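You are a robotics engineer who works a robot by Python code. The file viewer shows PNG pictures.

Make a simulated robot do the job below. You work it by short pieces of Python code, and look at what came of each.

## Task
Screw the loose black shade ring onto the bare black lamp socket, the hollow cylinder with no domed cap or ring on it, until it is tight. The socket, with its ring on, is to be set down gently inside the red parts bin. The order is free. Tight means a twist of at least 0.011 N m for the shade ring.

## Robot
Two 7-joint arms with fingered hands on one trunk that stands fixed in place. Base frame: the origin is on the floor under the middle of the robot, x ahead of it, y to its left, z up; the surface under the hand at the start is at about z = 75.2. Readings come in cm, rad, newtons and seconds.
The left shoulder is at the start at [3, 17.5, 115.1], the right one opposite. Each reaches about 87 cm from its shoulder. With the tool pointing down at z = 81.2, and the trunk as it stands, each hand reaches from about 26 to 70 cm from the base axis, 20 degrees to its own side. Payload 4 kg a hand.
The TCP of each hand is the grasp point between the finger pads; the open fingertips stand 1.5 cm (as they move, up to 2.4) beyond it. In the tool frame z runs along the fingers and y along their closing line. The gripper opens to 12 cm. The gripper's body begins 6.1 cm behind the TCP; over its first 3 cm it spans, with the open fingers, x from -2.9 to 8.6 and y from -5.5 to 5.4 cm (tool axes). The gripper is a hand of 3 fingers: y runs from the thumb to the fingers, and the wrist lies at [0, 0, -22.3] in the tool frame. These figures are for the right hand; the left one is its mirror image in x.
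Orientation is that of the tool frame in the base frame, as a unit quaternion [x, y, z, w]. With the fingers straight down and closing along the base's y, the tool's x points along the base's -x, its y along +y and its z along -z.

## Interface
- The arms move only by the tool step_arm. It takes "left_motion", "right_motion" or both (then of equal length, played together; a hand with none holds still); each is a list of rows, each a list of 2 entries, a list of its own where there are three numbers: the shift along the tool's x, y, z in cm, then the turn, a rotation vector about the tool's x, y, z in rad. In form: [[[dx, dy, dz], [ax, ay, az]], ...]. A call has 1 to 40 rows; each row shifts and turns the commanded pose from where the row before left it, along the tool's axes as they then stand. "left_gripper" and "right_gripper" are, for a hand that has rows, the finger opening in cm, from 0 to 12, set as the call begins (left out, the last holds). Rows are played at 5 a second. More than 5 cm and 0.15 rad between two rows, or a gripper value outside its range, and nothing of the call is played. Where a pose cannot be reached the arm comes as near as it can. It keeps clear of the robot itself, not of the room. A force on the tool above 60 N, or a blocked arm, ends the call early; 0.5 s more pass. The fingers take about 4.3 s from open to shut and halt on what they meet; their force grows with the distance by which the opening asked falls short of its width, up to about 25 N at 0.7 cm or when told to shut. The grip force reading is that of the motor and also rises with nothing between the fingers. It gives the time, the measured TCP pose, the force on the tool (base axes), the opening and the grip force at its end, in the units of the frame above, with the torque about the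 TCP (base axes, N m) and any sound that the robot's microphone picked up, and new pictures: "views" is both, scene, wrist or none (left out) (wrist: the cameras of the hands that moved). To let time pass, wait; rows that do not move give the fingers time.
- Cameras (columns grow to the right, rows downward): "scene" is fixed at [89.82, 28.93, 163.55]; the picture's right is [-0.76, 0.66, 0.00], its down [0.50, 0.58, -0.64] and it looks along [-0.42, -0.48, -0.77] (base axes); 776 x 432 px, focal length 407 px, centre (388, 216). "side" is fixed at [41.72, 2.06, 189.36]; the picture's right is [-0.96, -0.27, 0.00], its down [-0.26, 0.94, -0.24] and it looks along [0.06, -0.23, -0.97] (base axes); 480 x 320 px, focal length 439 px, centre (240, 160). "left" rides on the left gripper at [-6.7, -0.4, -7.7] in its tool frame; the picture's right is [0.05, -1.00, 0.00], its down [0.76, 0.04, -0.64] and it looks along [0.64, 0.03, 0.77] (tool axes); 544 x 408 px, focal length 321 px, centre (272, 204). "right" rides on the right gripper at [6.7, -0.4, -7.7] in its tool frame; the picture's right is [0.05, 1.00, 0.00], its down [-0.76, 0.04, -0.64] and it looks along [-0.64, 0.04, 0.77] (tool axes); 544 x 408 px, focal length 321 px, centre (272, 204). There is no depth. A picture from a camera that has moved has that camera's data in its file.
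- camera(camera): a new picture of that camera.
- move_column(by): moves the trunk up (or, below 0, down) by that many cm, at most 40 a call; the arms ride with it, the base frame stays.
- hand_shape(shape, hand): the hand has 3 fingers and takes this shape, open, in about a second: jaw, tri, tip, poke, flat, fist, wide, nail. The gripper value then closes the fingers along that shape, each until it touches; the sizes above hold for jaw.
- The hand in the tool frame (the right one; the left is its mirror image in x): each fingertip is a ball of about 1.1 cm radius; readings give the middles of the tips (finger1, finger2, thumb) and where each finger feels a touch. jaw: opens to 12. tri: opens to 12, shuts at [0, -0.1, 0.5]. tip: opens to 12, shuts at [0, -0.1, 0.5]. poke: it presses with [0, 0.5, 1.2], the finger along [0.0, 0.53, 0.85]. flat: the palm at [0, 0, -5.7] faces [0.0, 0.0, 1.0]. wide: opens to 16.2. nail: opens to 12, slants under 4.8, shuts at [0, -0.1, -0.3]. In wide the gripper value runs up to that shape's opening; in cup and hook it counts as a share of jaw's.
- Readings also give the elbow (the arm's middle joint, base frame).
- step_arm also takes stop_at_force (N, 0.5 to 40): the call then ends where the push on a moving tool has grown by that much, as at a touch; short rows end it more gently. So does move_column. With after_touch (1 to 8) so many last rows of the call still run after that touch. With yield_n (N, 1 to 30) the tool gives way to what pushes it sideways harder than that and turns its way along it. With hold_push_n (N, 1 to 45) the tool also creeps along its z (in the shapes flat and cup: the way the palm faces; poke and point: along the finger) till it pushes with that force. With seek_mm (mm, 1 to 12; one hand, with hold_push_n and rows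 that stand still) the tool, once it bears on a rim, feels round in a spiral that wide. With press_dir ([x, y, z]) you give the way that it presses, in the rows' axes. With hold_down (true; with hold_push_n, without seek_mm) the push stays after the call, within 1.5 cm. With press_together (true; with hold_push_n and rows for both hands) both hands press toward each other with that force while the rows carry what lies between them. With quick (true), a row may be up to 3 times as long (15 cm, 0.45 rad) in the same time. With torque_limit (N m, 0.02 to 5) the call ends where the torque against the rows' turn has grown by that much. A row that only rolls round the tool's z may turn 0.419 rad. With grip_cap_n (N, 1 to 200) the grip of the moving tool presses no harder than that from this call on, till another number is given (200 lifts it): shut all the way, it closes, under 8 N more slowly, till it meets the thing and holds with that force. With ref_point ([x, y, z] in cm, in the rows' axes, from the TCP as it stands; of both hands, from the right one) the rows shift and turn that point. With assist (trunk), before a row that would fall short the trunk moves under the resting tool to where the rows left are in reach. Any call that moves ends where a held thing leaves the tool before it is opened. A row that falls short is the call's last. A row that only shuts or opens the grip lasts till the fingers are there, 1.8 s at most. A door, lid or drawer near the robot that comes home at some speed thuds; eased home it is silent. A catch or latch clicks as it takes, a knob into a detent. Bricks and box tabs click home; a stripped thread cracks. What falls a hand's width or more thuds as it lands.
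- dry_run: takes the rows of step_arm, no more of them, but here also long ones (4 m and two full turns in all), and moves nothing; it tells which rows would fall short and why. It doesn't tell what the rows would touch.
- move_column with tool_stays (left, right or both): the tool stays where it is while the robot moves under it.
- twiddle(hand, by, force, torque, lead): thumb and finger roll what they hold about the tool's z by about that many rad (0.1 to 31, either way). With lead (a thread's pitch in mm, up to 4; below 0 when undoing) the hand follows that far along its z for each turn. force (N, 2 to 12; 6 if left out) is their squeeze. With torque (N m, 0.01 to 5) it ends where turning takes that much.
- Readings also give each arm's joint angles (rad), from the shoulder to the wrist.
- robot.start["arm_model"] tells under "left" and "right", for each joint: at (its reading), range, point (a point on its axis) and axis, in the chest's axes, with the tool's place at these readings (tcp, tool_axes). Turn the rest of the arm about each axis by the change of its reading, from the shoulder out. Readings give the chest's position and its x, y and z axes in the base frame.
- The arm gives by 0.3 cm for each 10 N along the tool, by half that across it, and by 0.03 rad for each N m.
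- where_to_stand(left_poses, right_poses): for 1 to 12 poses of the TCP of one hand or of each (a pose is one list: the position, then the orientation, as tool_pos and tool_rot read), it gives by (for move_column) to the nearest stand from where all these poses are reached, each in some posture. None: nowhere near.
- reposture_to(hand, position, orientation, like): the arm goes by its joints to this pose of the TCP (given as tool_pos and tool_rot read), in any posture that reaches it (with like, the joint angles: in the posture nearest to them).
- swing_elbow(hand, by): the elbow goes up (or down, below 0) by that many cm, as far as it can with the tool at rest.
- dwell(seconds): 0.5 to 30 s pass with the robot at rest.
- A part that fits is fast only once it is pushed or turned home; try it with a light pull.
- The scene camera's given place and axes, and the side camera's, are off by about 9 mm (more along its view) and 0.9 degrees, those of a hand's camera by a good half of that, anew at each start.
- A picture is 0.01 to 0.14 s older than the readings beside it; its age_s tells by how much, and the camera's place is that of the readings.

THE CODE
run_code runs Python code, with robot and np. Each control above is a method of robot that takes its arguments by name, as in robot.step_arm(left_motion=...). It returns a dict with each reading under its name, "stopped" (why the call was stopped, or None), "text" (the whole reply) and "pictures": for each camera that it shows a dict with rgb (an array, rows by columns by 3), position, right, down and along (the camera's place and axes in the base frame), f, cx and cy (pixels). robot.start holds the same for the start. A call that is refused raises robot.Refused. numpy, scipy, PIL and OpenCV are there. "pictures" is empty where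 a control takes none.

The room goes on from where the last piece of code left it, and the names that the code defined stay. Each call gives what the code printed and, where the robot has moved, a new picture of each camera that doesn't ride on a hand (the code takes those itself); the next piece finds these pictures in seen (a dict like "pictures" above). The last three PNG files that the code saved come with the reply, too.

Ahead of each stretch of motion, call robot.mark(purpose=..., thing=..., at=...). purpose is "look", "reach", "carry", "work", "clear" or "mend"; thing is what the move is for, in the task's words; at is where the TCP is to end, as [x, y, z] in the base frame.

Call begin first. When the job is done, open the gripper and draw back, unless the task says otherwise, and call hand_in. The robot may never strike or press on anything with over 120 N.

Request:
begin()

```text
The code runs in /workdir/runs/start0.
t: 0.0
left_tool_pos: [44.09, -7.94, 113.74]
left_tool_rot: [0.0, 1.0, -0.001, 0.0]
left_wrist_force: [-0.4, 0.0, -0.7]
left_ft_torque: [-0.01, 0.01, 0.03]
left_grip_width: 11.97
left_grasp_force: 0.0
left_shape: jaw
left_fingertips: [[-1.52, 7.04, 0.51], [1.55, 7.15, 0.54], [-0.03, -7.16, 0.24]]
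left_joint angles: [-0.716, 0.668, -0.105, 1.459, -0.23, 1.236, 2.299]
left_elbow: [20.79, 11.41, 142.62]
right_tool_pos: [40.28, -46.54, 111.41]
right_tool_rot: [0.0, 1.0, -0.001, 0.0]
right_wrist_force: [-1.3, -1.2, -0.4]
right_ft_torque: [0.01, 0.03, 0.0]
right_grip_width: 12.01
right_grasp_force: 0.1
right_shape: jaw
right_fingertips: [[1.51, 6.99, 0.56], [-1.46, 7.06, 0.5], [-0.02, -7.18, 0.26]]
right_joint angles: [0.461, 0.258, -0.063, 1.553, -0.311, 1.168, -1.993]
right_elbow: [13.62, -33.33, 142.16]
trunk travel left (down, up): [-21.3, 32.7]
chest position: [0.05, 0.02, 115.09]
chest axes: [[1.0, 0.0002, -0.0003], [-0.0002, 1.0, 0.0], [0.0003, 0.0, 1.0]]
at 0 s; pictures: scene, side
```

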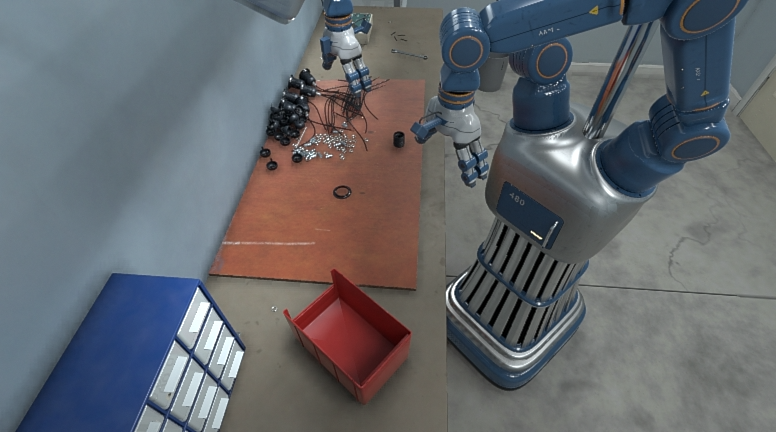

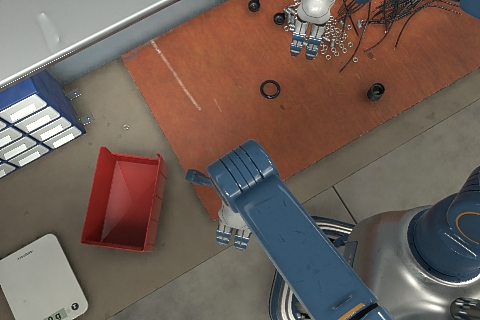

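```python
from PIL import Image
import json
print({k:(v if k not in('pictures','text') else '...') for k,v in robot.start.items()})
P={}
for c in ['scene','side','left','right']:
    r=robot.camera(camera=c)
    P[c]=r['pictures'][c]
    print(c,{k:v for k,v in P[c].items() if k!='rgb'})
def crop(p,box,s,name):
    im=Image.fromarray(p['rgb']).crop(box)
    im=im.resize((im.width*s,im.height*s),Image.BICUBIC); im.save(name)
Image.fromarray(P['left']['rgb']).resize((1088,816),Image.BICUBIC).save('l.png')
Image.fromarray(P['right']['rgb']).resize((1088,816),Image.BICUBIC).save('r.png')
crop(P['scene'],(240,60,440,220),6,'s.png')
```

```text
{'stopped': None, 'text': '...', 't': 0.0, 'left_tool_pos': [44.09, -7.94, 113.74], 'left_tool_rot': [0.0, 1.0, -0.001, 0.0], 'left_wrist_force': [-0.4, 0.0, -0.7], 'left_ft_torque': [-0.01, 0.01, 0.03], 'left_grip_width': 11.97, 'left_grasp_force': 0.0, 'left_shape': 'jaw', 'left_fingertips': [[-1.52, 7.04, 0.51], [1.55, 7.15, 0.54], [-0.03, -7.16, 0.24]], 'left_joint angles': [-0.716, 0.668, -0.105, 1.459, -0.23, 1.236, 2.299], 'left_elbow': [20.79, 11.41, 142.62], 'right_tool_pos': [40.28, -46.54, 111.41], 'right_tool_rot': [0.0, 1.0, -0.001, 0.0], 'right_wrist_force': [-1.3, -1.2, -0.4], 'right_ft_torque': [0.01, 0.03, 0.0], 'right_grip_width': 12.01, 'right_grasp_force': 0.1, 'right_shape': 'jaw', 'right_fingertips': [[1.51, 6.99, 0.56], [-1.46, 7.06, 0.5], [-0.02, -7.18, 0.26]], 'right_joint angles': [0.461, 0.258, -0.063, 1.553, -0.311, 1.168, -1.993], 'right_elbow': [13.62, -33.33, 142.16], 'trunk travel left (down, up)': [-21.3, 32.7], 'chest position': [0.05, 0.02, 115.09], 'chest axes': [[1.0, 0.0002, -0.0003], [-0.0002, 1.0, 0.0], [0.0003, 0.0, 1.0]], 'pictures': '...', 'arm_model': {'left': {'at': [-0.71558, 0.66846, -0.1042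, 1.45857, -0.22986, 1.23517, 2.2979], 'range': [[-2.25147, 2.25147], [-1.46608, 2.05949], [-2.56563, 2.56563], [0.03491, 2.56563], [-2.86234, 2.86234], [-2.00713, 2.00713], [-3.00197, 3.00197]], 'point': [[2.97, 12.02, -15.01], [2.96, 17.51, 0.02], [7.63, 16.38, 8.77], [20.88, 11.52, 27.65], [29.23, 5.2, 27.73], [43.97, -7.91, 20.85], [43.97, -7.91, 13.85]], 'axis': [[-0.0003, 0.3429, 0.9394], [0.6562, 0.7089, -0.2586], [-0.4674, 0.1128, -0.8768], [0.591, 0.7775, -0.215], [-0.7057, 0.6275, 0.3291], [0.6645, 0.7473, 0.0002], [-0.0003, 0.0, 1.0]], 'slides': [False, False, False, False, False, False, False], 'tcp': [43.97, -7.91, -1.41], 'tool_axes': [[-1.0, -0.0002, -0.0003], [-0.0002, 1.0, 0.0], [0.0003, 0.0, -1.0]]}, 'right': {'at': [0.46094, 0.25866, -0.06353, 1.55404, -0.31084, 1.16815, -1.99264], 'range': [[-2.25147, 2.25147], [-1.46608, 2.05949], [-2.56563, 2.56563], [0.03491, 2.56563], [-2.86234, 2.86234], [-2.00713, 2.00713], [-3.00197, 3.00197]], 'point': [[2.97, -12.01, -15.01], [2.96, -17.5, 0.02], [5.25, -21.87, 8.7], [13.59, -33.41, 27.49], [22.62, -38.67, 26.79], [40.16, -46.53, 18.61], [40.16, -46.52, 11.61]], 'axis': [[0.0003, 0.3429, -0.9394], [0.4446, 0.8414, 0.3072], [0.2289, -0.4383, 0.8692], [0.4987, 0.8196, 0.282], [0.8398, -0.3763, -0.3915], [0.4091, 0.9125, 0.0006], [0.0006, 0.0004, -1.0]], 'slides': [False, False, False, False, False, False, False], 'tcp': [40.17, -46.52, -3.65], 'tool_axes': [[-1.0, -0.0004, -0.0006], [-0.0004, 1.0, 0.0004], [0.0006, 0.0004, -1.0]]}}}
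scene {'position': array([ 89.82,  28.93, 163.55]), 'right': array([-0.7553,  0.6554,  0.    ]), 'down': array([ 0.5034,  0.5801, -0.6404]), 'along': array([-0.4197, -0.4837, -0.768 ]), 'f': 407.0, 'cx': 388.0, 'cy': 216.0, 'age_s': 0.028}
side {'position': array([ 41.72,   2.06, 189.36]), 'right': array([-0.9637, -0.2668,  0.    ]), 'down': array([-0.2593,  0.9366, -0.2355]), 'along': array([ 0.0628, -0.227 , -0.9719]), 'f': 438.8, 'cx': 240.0, 'cy': 160.0, 'age_s': 0.029}
left {'position': array([ 50.73,  -8.41, 121.25]), 'right': array([-5.390e-02, -9.986e-01,  3.000e-04]), 'down': array([-0.7646,  0.0413,  0.6432]), 'along': array([-0.6423,  0.0345, -0.7657]), 'f': 320.9, 'cx': 272.0, 'cy': 204.0, 'age_s': 0.03}
right {'position': array([ 33.51, -46.91, 119.07]), 'right': array([-0.0535,  0.9986,  0.0012]), 'down': array([0.765 , 0.0402, 0.6428]), 'along': array([ 0.6419,  0.0353, -0.766 ]), 'f': 320.9, 'cx': 272.0, 'cy': 204.0, 'age_s': 0.042}
at 0 s; pictures: l.png, r.png, s.png
```

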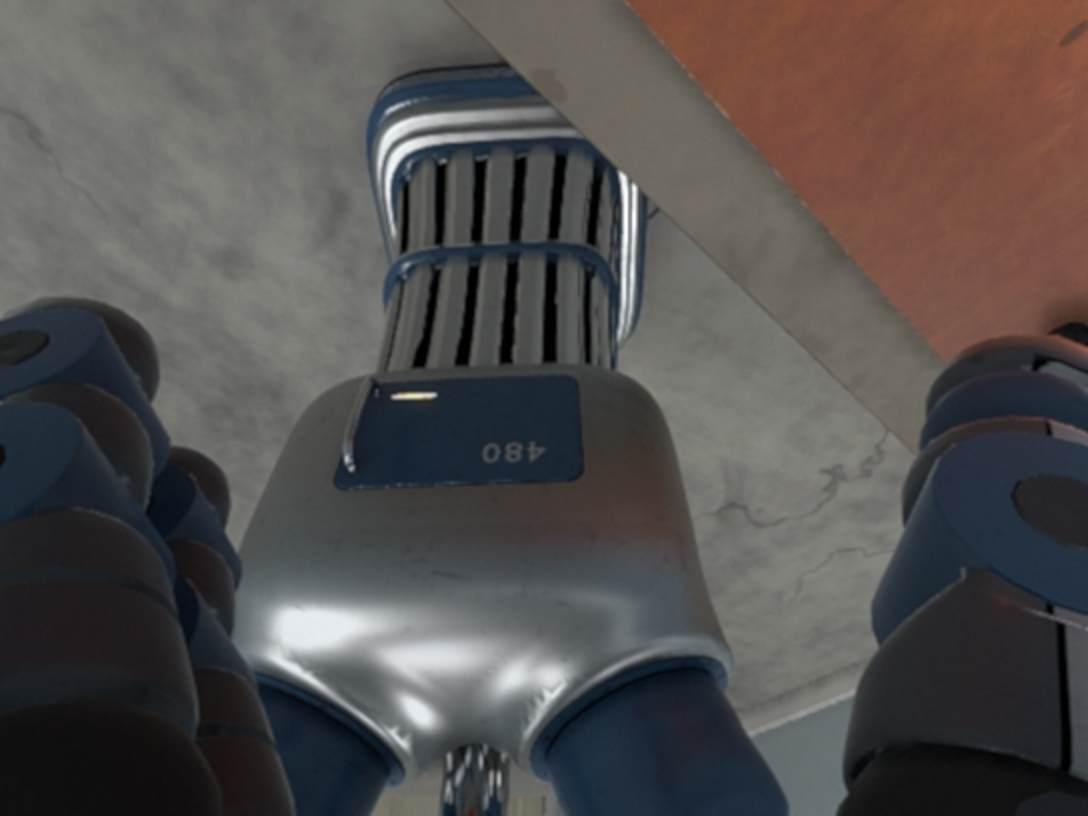

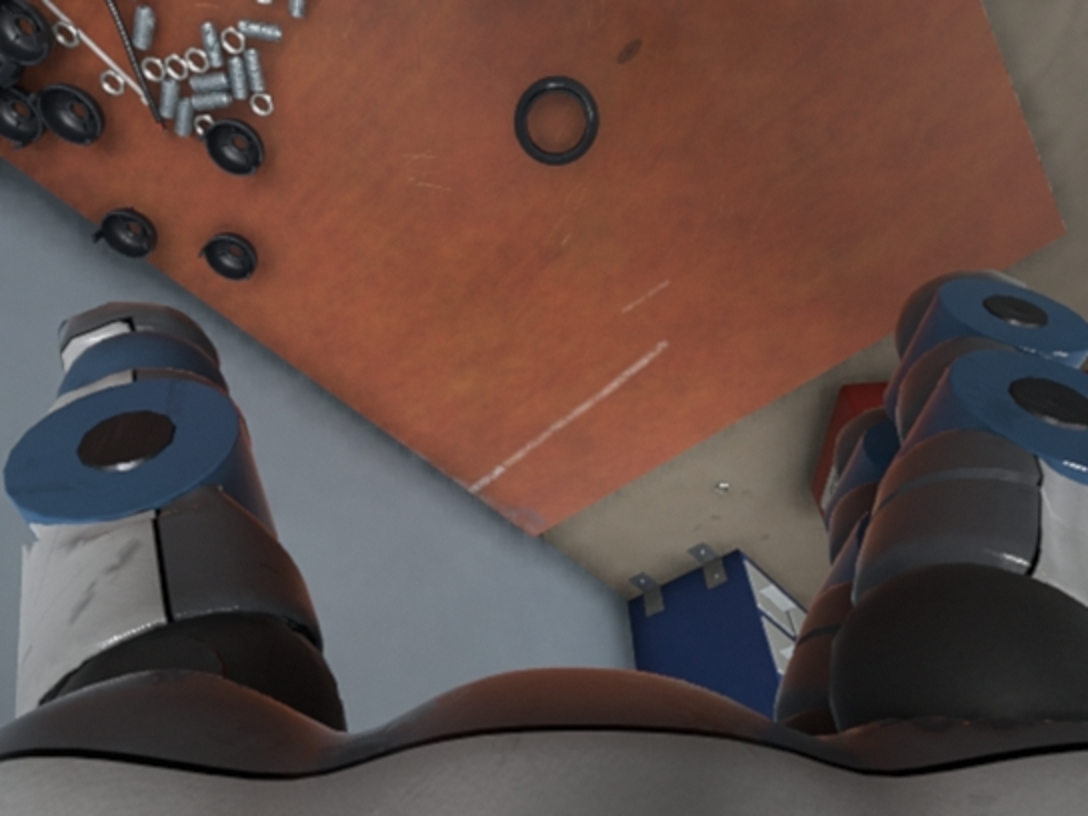

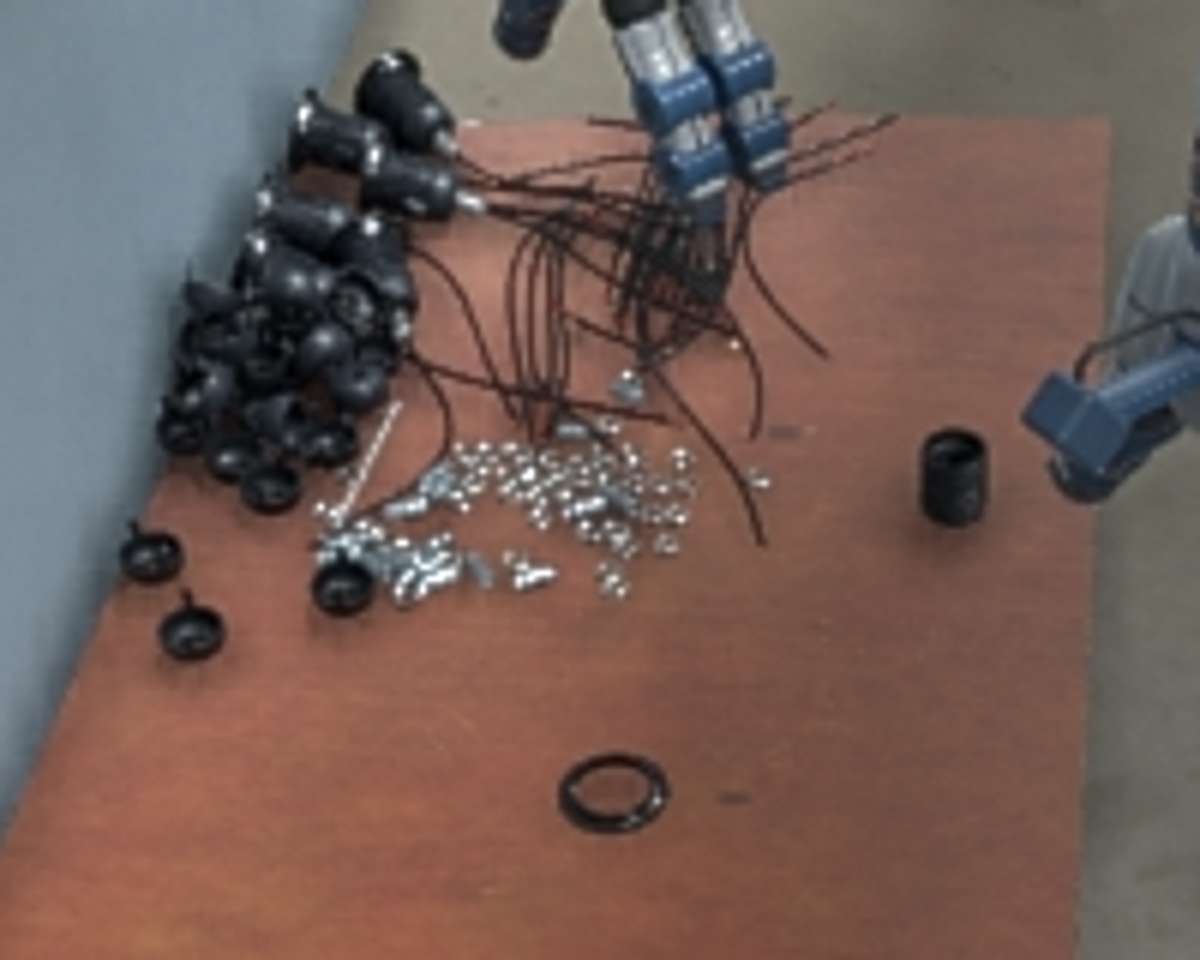

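```python
def avg(c,n=8):
    ims=[]
    for i in range(n):
        p=robot.camera(camera=c)['pictures'][c]; ims.append(p['rgb'].astype(float))
    p=dict(p); p['rgb']=np.clip(np.mean(ims,0),0,255).astype(np.uint8); p['fl']=np.mean(ims,0); return p
for c in ['scene','side','right','left']: P[c]=avg(c)
def ray(p,u,v):
    d=p['along']+p['right']*(u-p['cx'])/p['f']+p['down']*(v-p['cy'])/p['f']; return d/np.linalg.norm(d)
def hit(p,u,v,z):
    d=ray(p,u,v); return p['position']+d*(z-p['position'][2])/d[2]
def proj(p,X):
    d=np.asarray(X,float)-p['position']; a=d@p['along']
    return np.stack([p['cx']+p['f']*(d@p['right'])/a,p['cy']+p['f']*(d@p['down'])/a],-1)
def cropg(p,box,s,g=0.55):
    a=p.get('fl',p['rgb']).astype(float)[box[1]:box[3],box[0]:box[2]]
    a=(255*(a/255)**g).clip(0,255).astype(np.uint8)
    im=Image.fromarray(a); return im.resize((im.width*s,im.height*s),Image.BICUBIC)
def cat(ims,name):
    W=sum(i.width for i in ims); H=max(i.height for i in ims); o=Image.new('RGB',(W,H)); x=0
    for i in ims: o.paste(i,(x,0)); x+=i.width
    o.save(name)
cat([cropg(P['scene'],(384,124,414,154),20),cropg(P['side'],(360,77,390,107),20)],'a.png')
cat([cropg(P['scene'],(327,177,357,207),16),cropg(P['side'],(255,74,285,104),16),cropg(P['right'],(248,30,308,90),8)],'b.png')
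cat([cropg(P['scene'],(270,260,420,410),5,0.8),cropg(P['side'],(70,135,180,265),6,0.8)],'c.png')
```

```text
at 0 s; pictures: a.png, b.png, c.png
```

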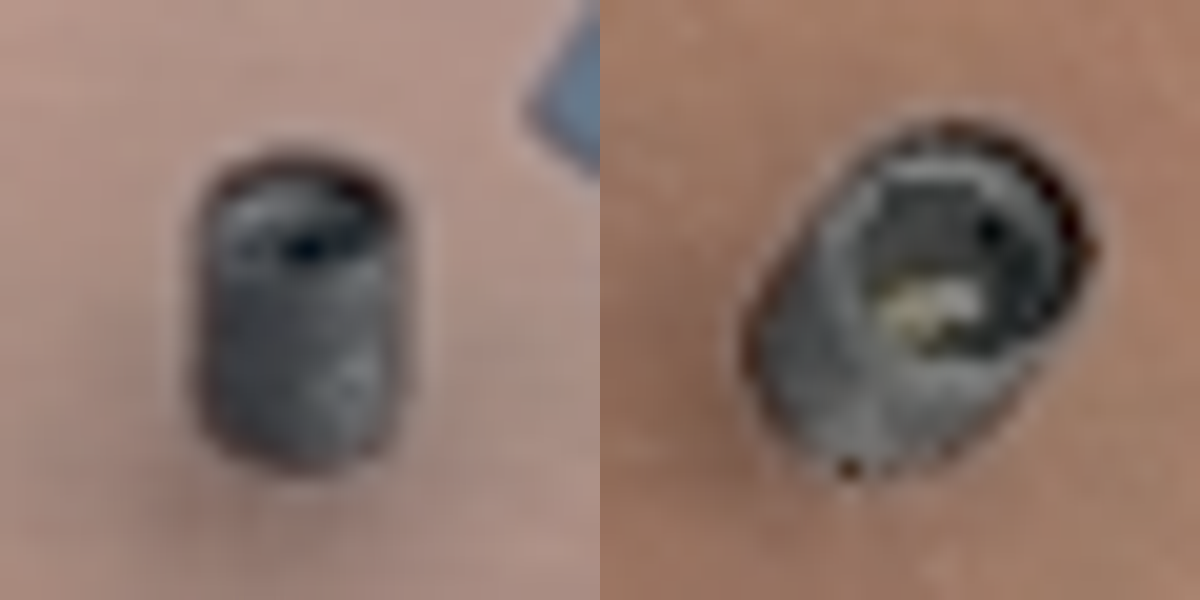

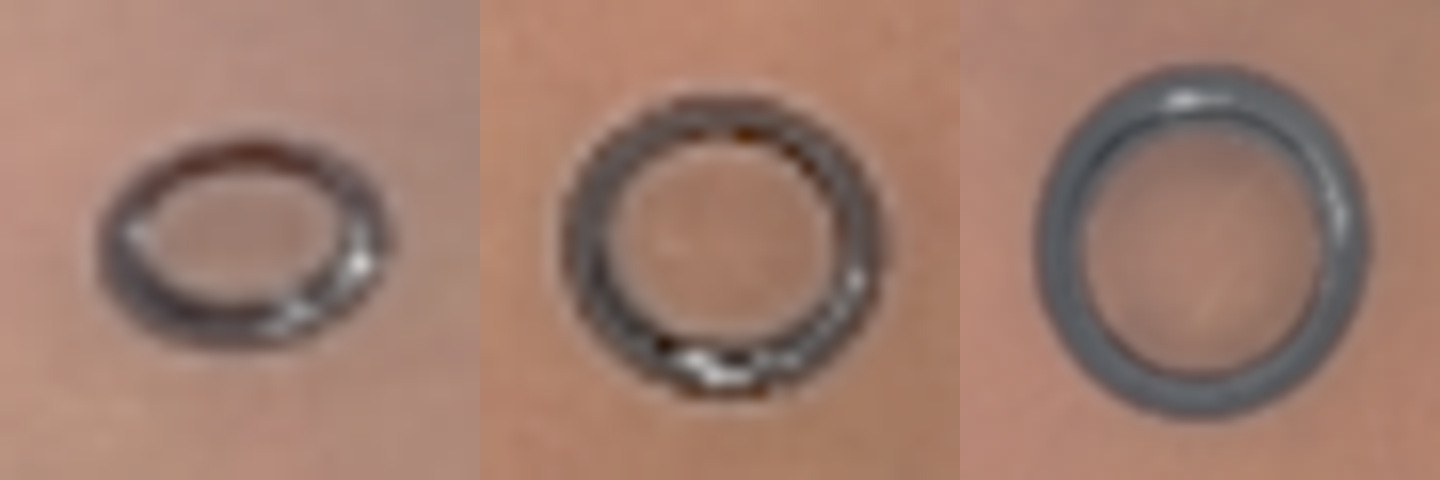

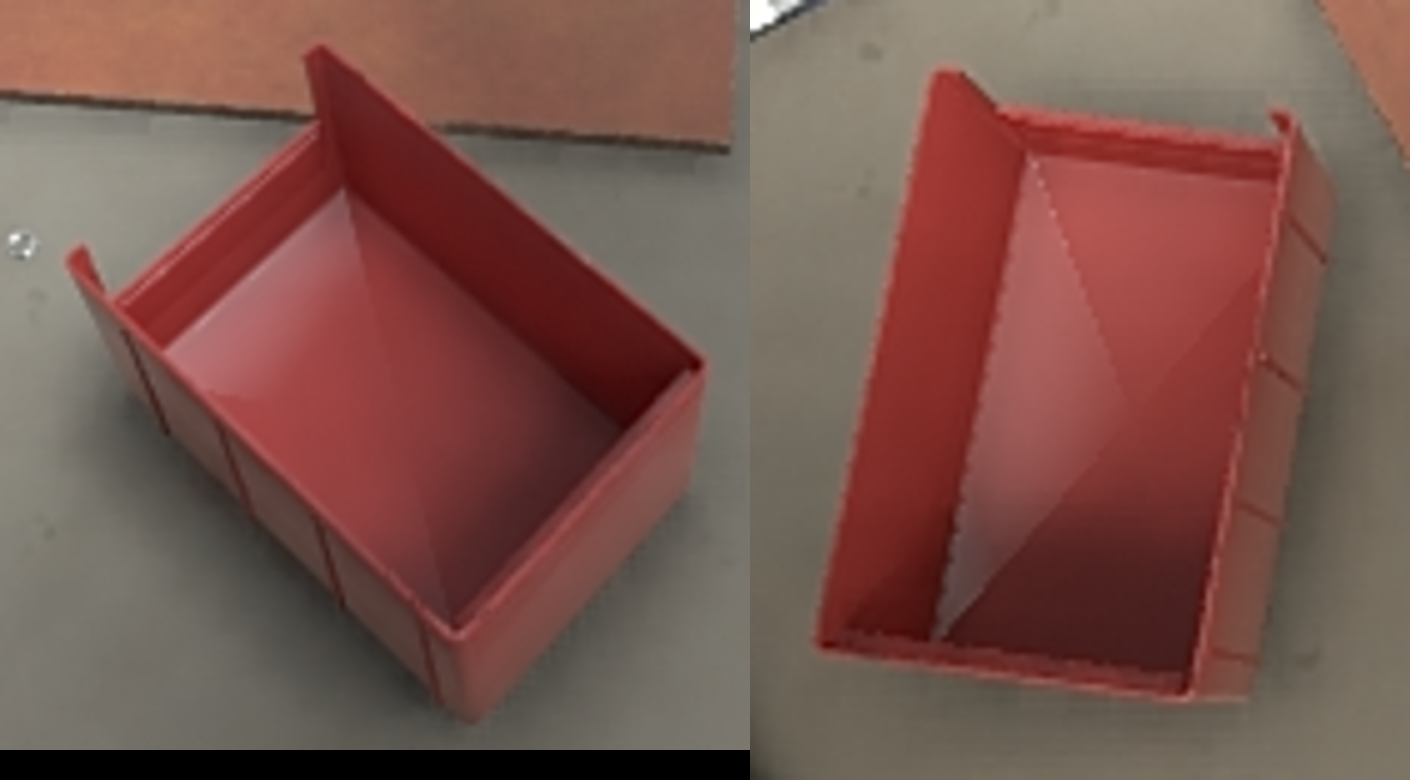

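```python
def tri(obs):
    A=np.zeros((3,3));b=np.zeros(3)
    for p,u,v in obs:
        d=ray(p,u,v);M=np.eye(3)-np.outer(d,d);A+=M;b+=M@p['position']
    X=np.linalg.solve(A,b)
    return X.round(2),[ (proj(p,X)-[u,v]).round(1) for p,u,v in obs]
S,D,Rr=P['scene'],P['side'],P['right']
o=0.0
ring=[(S,327+244/16+o,177+243/16+o),(D,255+(722-480)/16+o,74+246/16+o),(Rr,248+(1203-960)/8+o,30+242/8+o)]
print('ring',tri(ring))
for p,u,v in ring: print(hit(p,u,v,75.6))
top=[(S,384+303/20,124+218/20),(D,360+(955-600)/20,77+255/20)]
bot=[(S,384+303/20,124+405/20),(D,360+(875-600)/20,77+347/20)]
print('top',tri(top),'bot',tri(bot))
for p,u,v in bot: print(hit(p,u,v,75.2))
for z in (80,81,82):
  for p,u,v in top: print(z,hit(p,u,v,z))
# sizes
print('ring OD',np.linalg.norm(hit(Rr,248+(1035-960)/8,60,75.7)-hit(Rr,248+(1371-960)/8,60,75.7)),'ID',np.linalg.norm(hit(Rr,248+(1083-960)/8,60,75.7)-hit(Rr,248+(1322-960)/8,60,75.7)))
print('sock D',np.linalg.norm(hit(S,384+197/20,139,78)-hit(S,384+408/20,139,78)))
cs=[((320,48),(1283,112)),((75,255),(945,70)),((455,638),(818,648)),((705,362),(1192,697)),((345,188),(1290,185)),((165,352),(1033,152))]
for a,b in cs:
    print(tri([(S,270+a[0]/5,260+a[1]/5),(D,70+(b[0]-750)/6,135+b[1]/6)]))
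print('matcorner',tri([(S,209.5,274),(D,122,59),(Rr,270,268)]), tri([(S,416,288),(Rr,533,117)]))
```

```text
ring (array([ 45.85, -45.25,  74.23]), [array([-5.3, -2.6]), array([0.7, 5.4]), array([ 0.8, -2.7])])
[ 45.96719613 -42.259106    75.6       ]
[ 46.39384764 -46.18012767  75.6       ]
[ 45.80739503 -45.37853143  75.6       ]
top (array([ 16.98, -51.83,  76.67]), [array([-4.9, -2.1]), array([1.8, 6.3])]) bot (array([ 16.85, -52.06,  72.5 ]), [array([-5.2, -2.3]), array([1.8, 6.6])])
[ 18.45852045 -47.67425338  75.2       ]
[ 18.30100262 -52.59667252  75.2       ]
80 [ 19.27640952 -46.91531398  80.        ]
80 [ 18.51622351 -51.8710226   80.        ]
81 [ 20.12073735 -46.00753045  81.        ]
81 [ 18.72840142 -51.37787133  81.        ]
82 [ 20.96506518 -45.09974692  82.        ]
82 [ 18.94057933 -50.88472007  82.        ]
ring OD 5.383661613040686 ID 3.8294480702034948
sock D 3.4283482860402175
(array([ 67.21, -17.42,  85.59]), [array([-5. , -1.9]), array([1.6, 4.6])])
(array([ 80.96, -15.54,  85.93]), [array([-4.7, -1.7]), array([1.7, 3.9])])
(array([78.31,  7.27, 85.79]), [array([-2.8, -1. ]), array([0.6, 2.3])])
(array([63.89,  5.26, 85.22]), [array([-2.9, -1.1]), array([0.6, 2.6])])
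(array([ 68.21, -16.03,  75.93]), [array([-5.5, -2.1]), array([1.7, 5.1])])
(array([ 79.44, -14.41,  76.41]), [array([-5.8, -2.1]), array([1.8, 4.9])])
matcorner (array([ 88.85, -43.9 ,  74.27]), [array([-5.1, -1.6]), array([1.9, 2.3]), array([ 1.9, -1.4])]) (array([51.66, -5.82, 73.68]), [array([-3.8,  0.7]), array([ 7.2, -4.4])])
at 0 s; pictures: none, as the robot has not moved
```

```python
from scipy.spatial.transform import Rotation as Rot, Slerp
np.set_printoptions(suppress=True,precision=3)
last=robot.camera(camera='right')
print([k for k in last.keys()])
state=dict(robot.start)
def upd(r):
    for k,v in r.items():
        if k!='pictures': state[k]=v
    return r
def pose(h='right'):
    return np.array(state[h+'_tool_pos'],float),Rot.from_quat(state[h+'_tool_rot'])
def rows_from(p0,R0,ps,Rs):
    rows=[];p,R=p0,R0
    for q,Q in zip(ps,Rs):
        rows.append([list(map(float,R.inv().apply(q-p))),list(map(float,(R.inv()*Q).as_rotvec()))]);p,R=q,Q
    return rows
def line(p0,R0,p1,R1,step=3.5,astep=0.12,nmin=2):
    p1=np.array(p1,float);d=np.linalg.norm(p1-p0);a=(R0.inv()*R1).magnitude()
    n=max(nmin,int(np.ceil(1.5*max(d/step,a/astep))))
    t=np.arange(1,n+1)/n;s=3*t**2-2*t**3
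    rv=(R0.inv()*R1).as_rotvec()
    return rows_from(p0,R0,[p0+(p1-p0)*x for x in s],[R0*Rot.from_rotvec(rv*x) for x in s])
def show(r,h='right'):
    print({k:v for k,v in r.items() if k.startswith(h) or k in('t','stopped')})
DOWN=Rot.from_quat([0,1,0,0])
def Rz(deg): return Rot.from_euler('z',deg,degrees=True)
def Ry(deg): return Rot.from_euler('y',deg,degrees=True)
def Rx(deg): return Rot.from_euler('x',deg,degrees=True)
p0,R0=pose()
rows=rows_from(p0,R0,[np.array(x,float) for x in ([45.8,-45.3,77],[45.8,-45.3,86],[18.5,-50,86],[18.5,-50,81])],[DOWN]*4)
print(robot.dry_run(right_motion=rows+[[[0,0,0],[0,0,2.6]],[[0,0,0],[0,0,2.6]]])['text'])
for tilt in (0,10,15,20,25,30):
  for pos in ([70.5,-8,81],[72.5,-8,81]):
    r=robot.where_to_stand(right_poses=[pos+list((Ry(-tilt)*Rz(180)*DOWN).as_quat())])
    print(tilt,pos,r['text'][:200])
```

```text
['stopped', 'text', 'taken', 'pictures']
every row is in reach
right fingertips at the last pose, as now bent (base frame): [[11.6, -48.0, 80.5], [13.0, -45.3, 80.5], [24.8, -53.3, 80.7]]
0 [70.5, -8, 81] by: None
0 [72.5, -8, 81] by: None
10 [70.5, -8, 81] by: None
10 [72.5, -8, 81] by: None
15 [70.5, -8, 81] by: None
15 [72.5, -8, 81] by: None
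20 [70.5, -8, 81] by: None
20 [72.5, -8, 81] by: None
25 [70.5, -8, 81] by: None
25 [72.5, -8, 81] by: None
30 [70.5, -8, 81] by: None
30 [72.5, -8, 81] by: 0.0
at 0 s; pictures: scene, side
```

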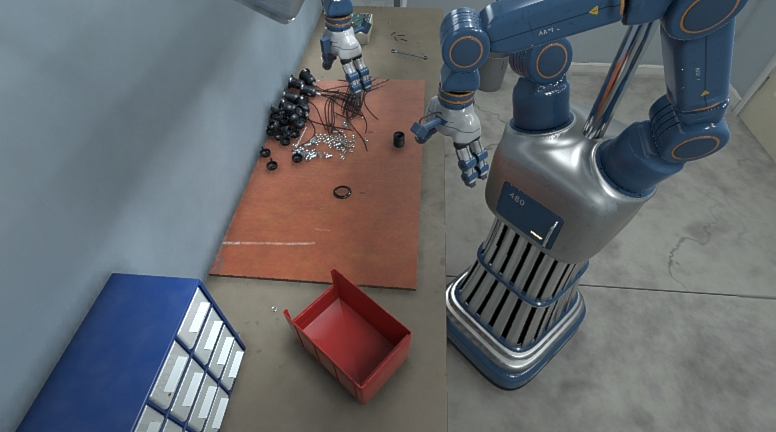

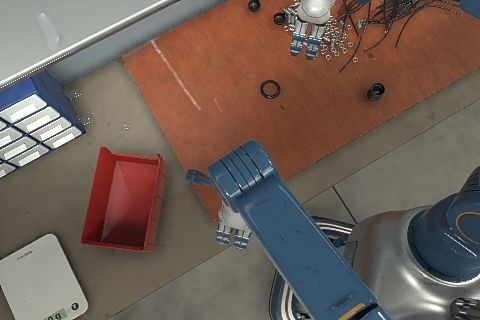

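```python
from scipy.optimize import least_squares
AM=robot.start['arm_model']
def fk(h,q,chest=None):
    m=AM[h];R=np.eye(3);t=np.zeros(3);pts=[]
    c=np.array(state['chest position'] if chest is None else chest)
    for i in range(7):
        a=np.array(m['axis'][i]);p=np.array(m['point'][i]);pts.append(R@p+t+c)
        Ri=Rot.from_rotvec(a/np.linalg.norm(a)*(q[i]-m['at'][i])).as_matrix()
        t=R@(p-Ri@p)+t;R=R@Ri
    return R@np.array(m['tcp'])+t+c,Rot.from_matrix(R@np.array(m['tool_axes']).T),pts
def ik(h,p,R,q0,chest=None):
    lo,hi=np.array(AM[h]['range']).T;q0=np.clip(q0,lo+1e-3,hi-1e-3)
    def f(q):
        a,b,_=fk(h,q,chest);return np.r_[a-p,30*(b*R.inv()).as_rotvec(),0.05*(q-q0)]
    s=least_squares(f,q0,bounds=(lo,hi));return s.x,np.linalg.norm(s.fun[:6])
for h in('left','right'):
    q=np.array(state[h+'_joint angles']);print(fk(h,q)[0])
    best=0
    for e in np.linspace(0.035,1,20):
        q[3]=e;pts=fk(h,q)[2];best=max(best,np.linalg.norm(pts[5]-pts[1]))
    print('max shoulder-wrist',best)
qr=np.array(state['right_joint angles'])
print(ik('right',[45.8,-45.3,77],DOWN,qr),ik('right',[18.5,-50,81],DOWN,qr))
for yaw in (0,90,180,270):
  for tilt in (0,15,25):
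    R=Ry(-tilt)*Rz(yaw)*DOWN
    print(yaw,tilt,ik('right',[71,-9,81],R,qr*np.array([1,1,1,1,1,1,0])))
    print('   ',robot.dry_run(right_motion=rows_from(p0,R0,[np.array([66,-12,96.]),np.array([71,-9,81.])],[R,R]))['text'][:500])
```

```text
[ 44.008  -7.853 113.688]
max shoulder-wrist 64.40527331366884
[ 40.253 -46.521 111.503]
max shoulder-wrist 64.41037125818958
(array([ 0.562,  1.001, -0.118,  1.41 , -0.355,  0.557, -1.9  ]), np.float64(8.892260800288091e-05)) (array([ 1.041,  0.579, -0.131,  2.109, -0.486,  0.157, -2.24 ]), np.float64(0.00021601776614642304))
0 0 (array([-0.042,  1.673,  0.124,  0.224, -0.498,  1.21 , -1.389]), np.float64(4.15081049770577))
    right hand would fall short: row 2 (row 2: the arm would meet the other arm; short by 15.1 cm and 0.0 rad; no clear posture reaches the last pose from here; with assist the robot looks for a place from which the rows are in reach)
right fingertips at the last pose, as now bent (base frame): [[69.4, -1.9, 80.6], [72.4, -1.9, 80.6], [70.9, -16.1, 80.8]]
0 15 (array([-0.04 ,  1.596,  0.087,  0.434, -0.554,  0.917, -1.291]), np.float64(0.001831143560804431))
    every row is in reach
right fingertips at the last pose, as now bent (base frame): [[69.6, -1.9, 80.3], [72.5, -1.9, 81.0], [71.0, -16.1, 80.8]]
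0 25 (array([-0.018,  1.409,  0.084,  0.896, -0.867,  0.542, -0.943]), np.float64(0.00036988451345047074))
    every row is in reach
right fingertips at the last pose, as now bent (base frame): [[69.8, -1.9, 80.0], [72.5, -1.9, 81.3], [71.1, -16.1, 80.8]]
90 0 (array([-0.248,  1.829, -1.804,  0.423,  1.569,  1.299,  3.002]), np.float64(4.487452479786158))
    right hand would fall short: row 2 (row 2: the arm would meet the other arm; short by 15.0 cm and 0.0 rad; no clear posture reaches the last pose from here; with assist the robot looks for a place from which the rows are in reach)
right fingertips at the last pose, as now bent (base frame): [[63.9, -10.4, 80.6], [63.9, -7.4, 80.6], [78.1, -8.9, 80.8]]
90 15 (array([-0.296,  1.851, -1.742,  0.49 ,  1.539,  1.085,  3.002]), np.float64(0.18193574322672007))
    every row is in reach
right fingertips at the last pose, as now bent (base frame): [[64.3, -10.4, 78.8], [64.3, -7.4, 78.8], [78.0, -8.9, 82.7]]
90 25 (array([ 0.207,  1.493,  0.639,  0.898,  1.63 , -0.781,  0.784]), np.float64(0.000645902524841075))
    every row is in reach
right fingertips at the last pose, as now bent (base frame): [[64.8, -10.4, 77.7], [64.8, -7.4, 77.7], [77.6, -8.9, 83.9]]
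180 0 (array([-0.103,  1.683, -0.451,  0.224,  0.108,  1.197,  1.682]), np.float64(4.150858577334245))
    right hand would fall short: row 1, 2 (row 1: joint 7 at its end (1 is at the shoulder); short by 16.3 cm and 1.117 rad; no clear posture reaches the last pose from here; with assist the robot looks for a place from which the rows are in reach)
right fingertips at the last pose, as now bent (base frame): [[72.4, -15.9, 80.6], [69.4, -15.9, 80.6], [70.9, -1.7, 80.8]]
180 15 (array([-0.107,  1.601, -0.23 ,  0.434, -0.183,  0.891,  1.764]), np.float64(0.001203350105542042))
    right hand would fall short: row 1, 2 (row 1: joint 7 at its end (1 is at the shoulder); short by 13.7 cm and 0.942 rad; another posture of the arm reaches the last pose; with assist the robot looks for a place from which the rows are in reach)
right fingertips at the last pose, as now bent (base frame): [[72.5, -15.9, 81.0], [69.6, -15.9, 80.2], [71.0, -1.7, 80.8]]
180 25 (array([-0.263,  1.461, -0.502,  0.896,  0.151,  0.445,  1.663]), np.float64(0.0004343855088694461))
    right hand would fall short: row 1, 2 (row 1: joint 7 at its end (1 is at the shoulder); short by 11.0 cm and 0.75 rad; the last pose is in reach with the trunk moved by -10.0 cm; with assist the robot looks for a place from which the rows are in reach)
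right fingertips at the last pose, as now bent (base frame): [[72.5, -15.9, 81.3], [69.8, -15.9, 80.0], [71.0, -1.7, 80.9]]
270 0 (array([-0.049,  1.672,  0.056,  0.224, -0.427,  1.207,  0.174]), np.float64(4.155714803362956))
    right hand would fall short: row 2 (row 2: the arm would meet the other arm; short by 15.0 cm and 0.0 rad; no clear posture reaches the last pose from here; with assist the robot looks for a place from which the rows are in reach)
right fingertips at the last pose, as now bent (base frame): [[77.9, -7.4, 80.6], [77.9, -10.4, 80.6], [63.7, -8.9, 80.8]]
270 15 (array([-0.071,  1.596, -0.06 ,  0.432, -0.383,  0.903,  0.241]), np.float64(0.0013747423207485718))
    every row is in reach
right fingertips at the last pose, as now bent (base frame): [[77.8, -7.4, 82.5], [77.8, -10.4, 82.4], [64.1, -8.9, 79.0]]
270 25 (array([-0.135,  1.415, -0.189,  0.896, -0.435,  0.466,  0.42 ]), np.float64(0.00021816233141270312))
    every row is in reach
right fingertips at the last pose, as now bent (base frame): [[77.5, -7.4, 83.6], [77.5, -10.4, 83.6], [64.5, -8.9, 77.8]]
at 0 s; pictures: scene, side
```

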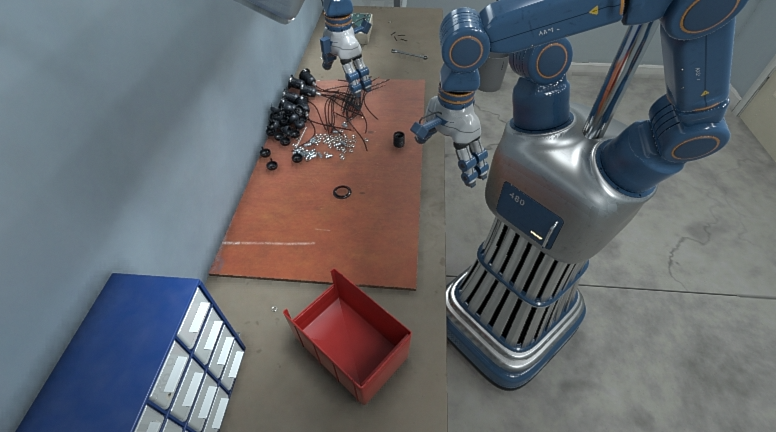

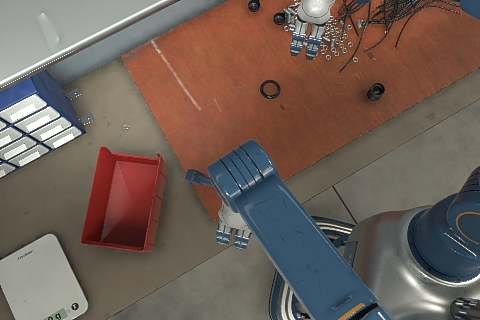

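```python
robot.mark(purpose='reach',thing='loose black shade ring',at=[45.8,-45.3,77.2])
r=upd(robot.hand_shape(shape='nail',hand='right'));show(r)
p0,R0=pose()
RG=Rz(30)*DOWN
r=upd(robot.step_arm(right_motion=line(p0,R0,[45.8,-45.3,82.5],RG),right_gripper=7.0));print(r['text'])
H1=avg('right');H1['pose']=pose();H1['tips']=np.array(state['right_fingertips'])
P['right']['pose']=(np.array(robot.start['right_tool_pos']),Rot.from_quat(robot.start['right_tool_rot']))
cropg(H1,(0,0,544,408),2,0.7).save('a.png')
```

```text
{'stopped': None, 't': 0.9, 'right_tool_pos': [40.28, -46.54, 111.41], 'right_tool_rot': [0.0, 1.0, -0.001, 0.0], 'right_wrist_force': [0.3, -0.5, -0.1], 'right_ft_torque': [0.01, -0.02, -0.01], 'right_grip_width': 12.01, 'right_grasp_force': 0.1, 'right_shape': 'nail', 'right_fingertips': [[1.51, 6.99, 0.56], [-1.46, 7.06, 0.5], [-0.02, -7.18, 0.26]], 'right_joint angles': [0.461, 0.258, -0.063, 1.553, -0.311, 1.168, -1.993], 'right_elbow': [13.62, -33.33, 142.16]}
t: 4.0
left_tool_pos: [44.13, -7.94, 113.71]
left_tool_rot: [0.0, 1.0, -0.001, 0.0]
left_wrist_force: [-0.6, 0.5, -1.0]
left_ft_torque: [-0.01, 0.01, 0.0]
left_grip_width: 11.97
left_grasp_force: 0.1
left_shape: jaw
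left_fingertips: [[-1.52, 7.04, 0.51], [1.55, 7.15, 0.54], [-0.03, -7.16, 0.24]]
left_joint angles: [-0.716, 0.67, -0.105, 1.457, -0.23, 1.236, 2.297]
left_elbow: [21.26, 11.32, 142.68]
right_tool_pos: [45.95, -45.24, 82.51]
right_tool_rot: [-0.259, 0.966, 0.001, -0.003]
right_wrist_force: [-0.3, -0.1, 0.2]
right_ft_torque: [0.03, -0.01, 0.02]
right_grip_width: 6.96
right_grasp_force: 0.1
right_shape: nail
right_fingertips: [[1.51, 4.59, 0.35], [-1.47, 4.52, 0.4], [-0.05, -4.72, 0.33]]
right_joint angles: [0.597, 0.867, -0.01, 1.48, -0.473, 0.649, -2.339]
right_elbow: [25.93, -38.64, 127.36]
right joints allow a turn about the tool's z of: [6.283, -1.047]
trunk travel left (down, up): [-21.3, 32.7]
chest position: [0.05, 0.02, 115.09]
chest axes: [[1.0, 0.0002, -0.0003], [-0.0002, 1.0, 0.0001], [0.0003, -0.0001, 1.0]]
at 4 s; pictures: scene, side, a.png
```

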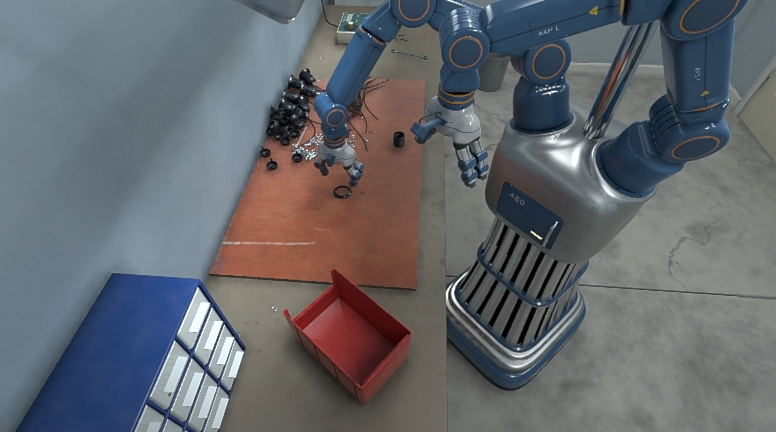

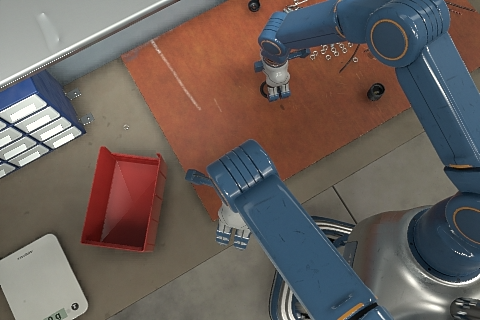

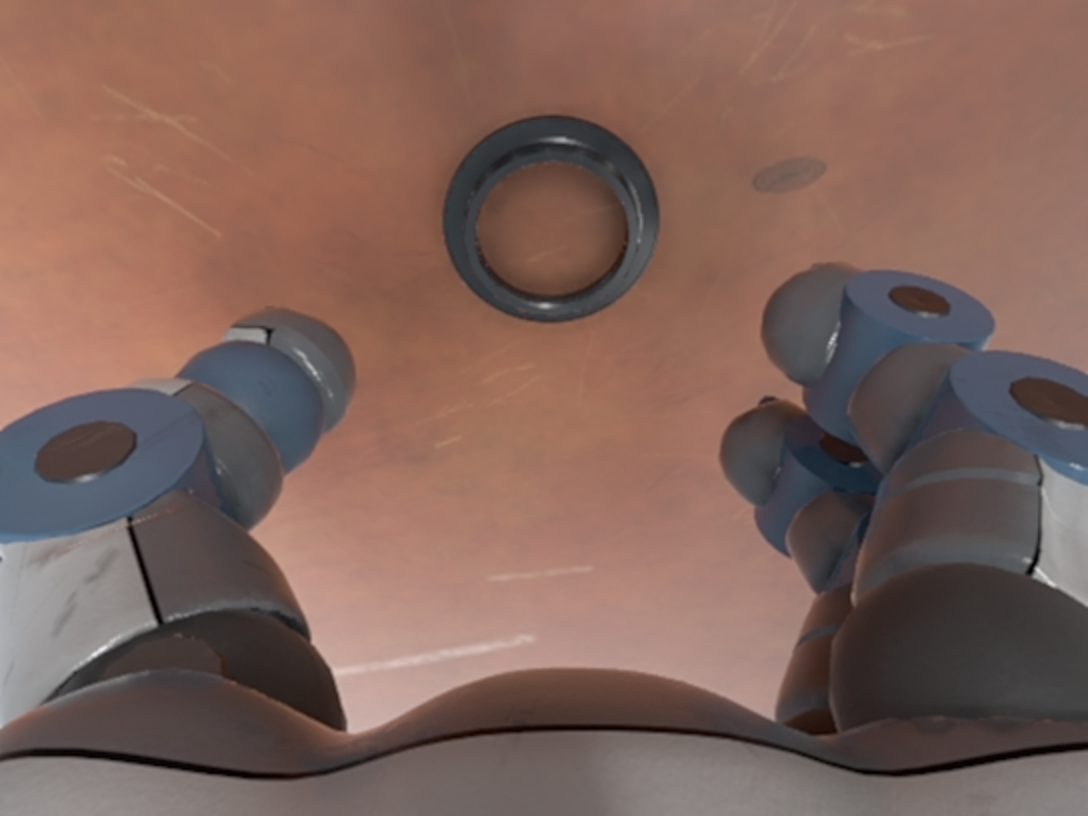

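```python
cropg(H1,(210,45,340,175),8,0.5).save('a.png')
cat([cropg(H1,(80,140,200,260),6,0.6),cropg(H1,(350,120,470,270),6,0.6)],'b.png')
S1=avg('scene');D1=avg('side')
cat([cropg(S1,(300,125,380,205),9,0.7),cropg(D1,(245,50,305,110),10,0.7)],'c.png')
```

```text
at 4 s; pictures: a.png, b.png, c.png
```

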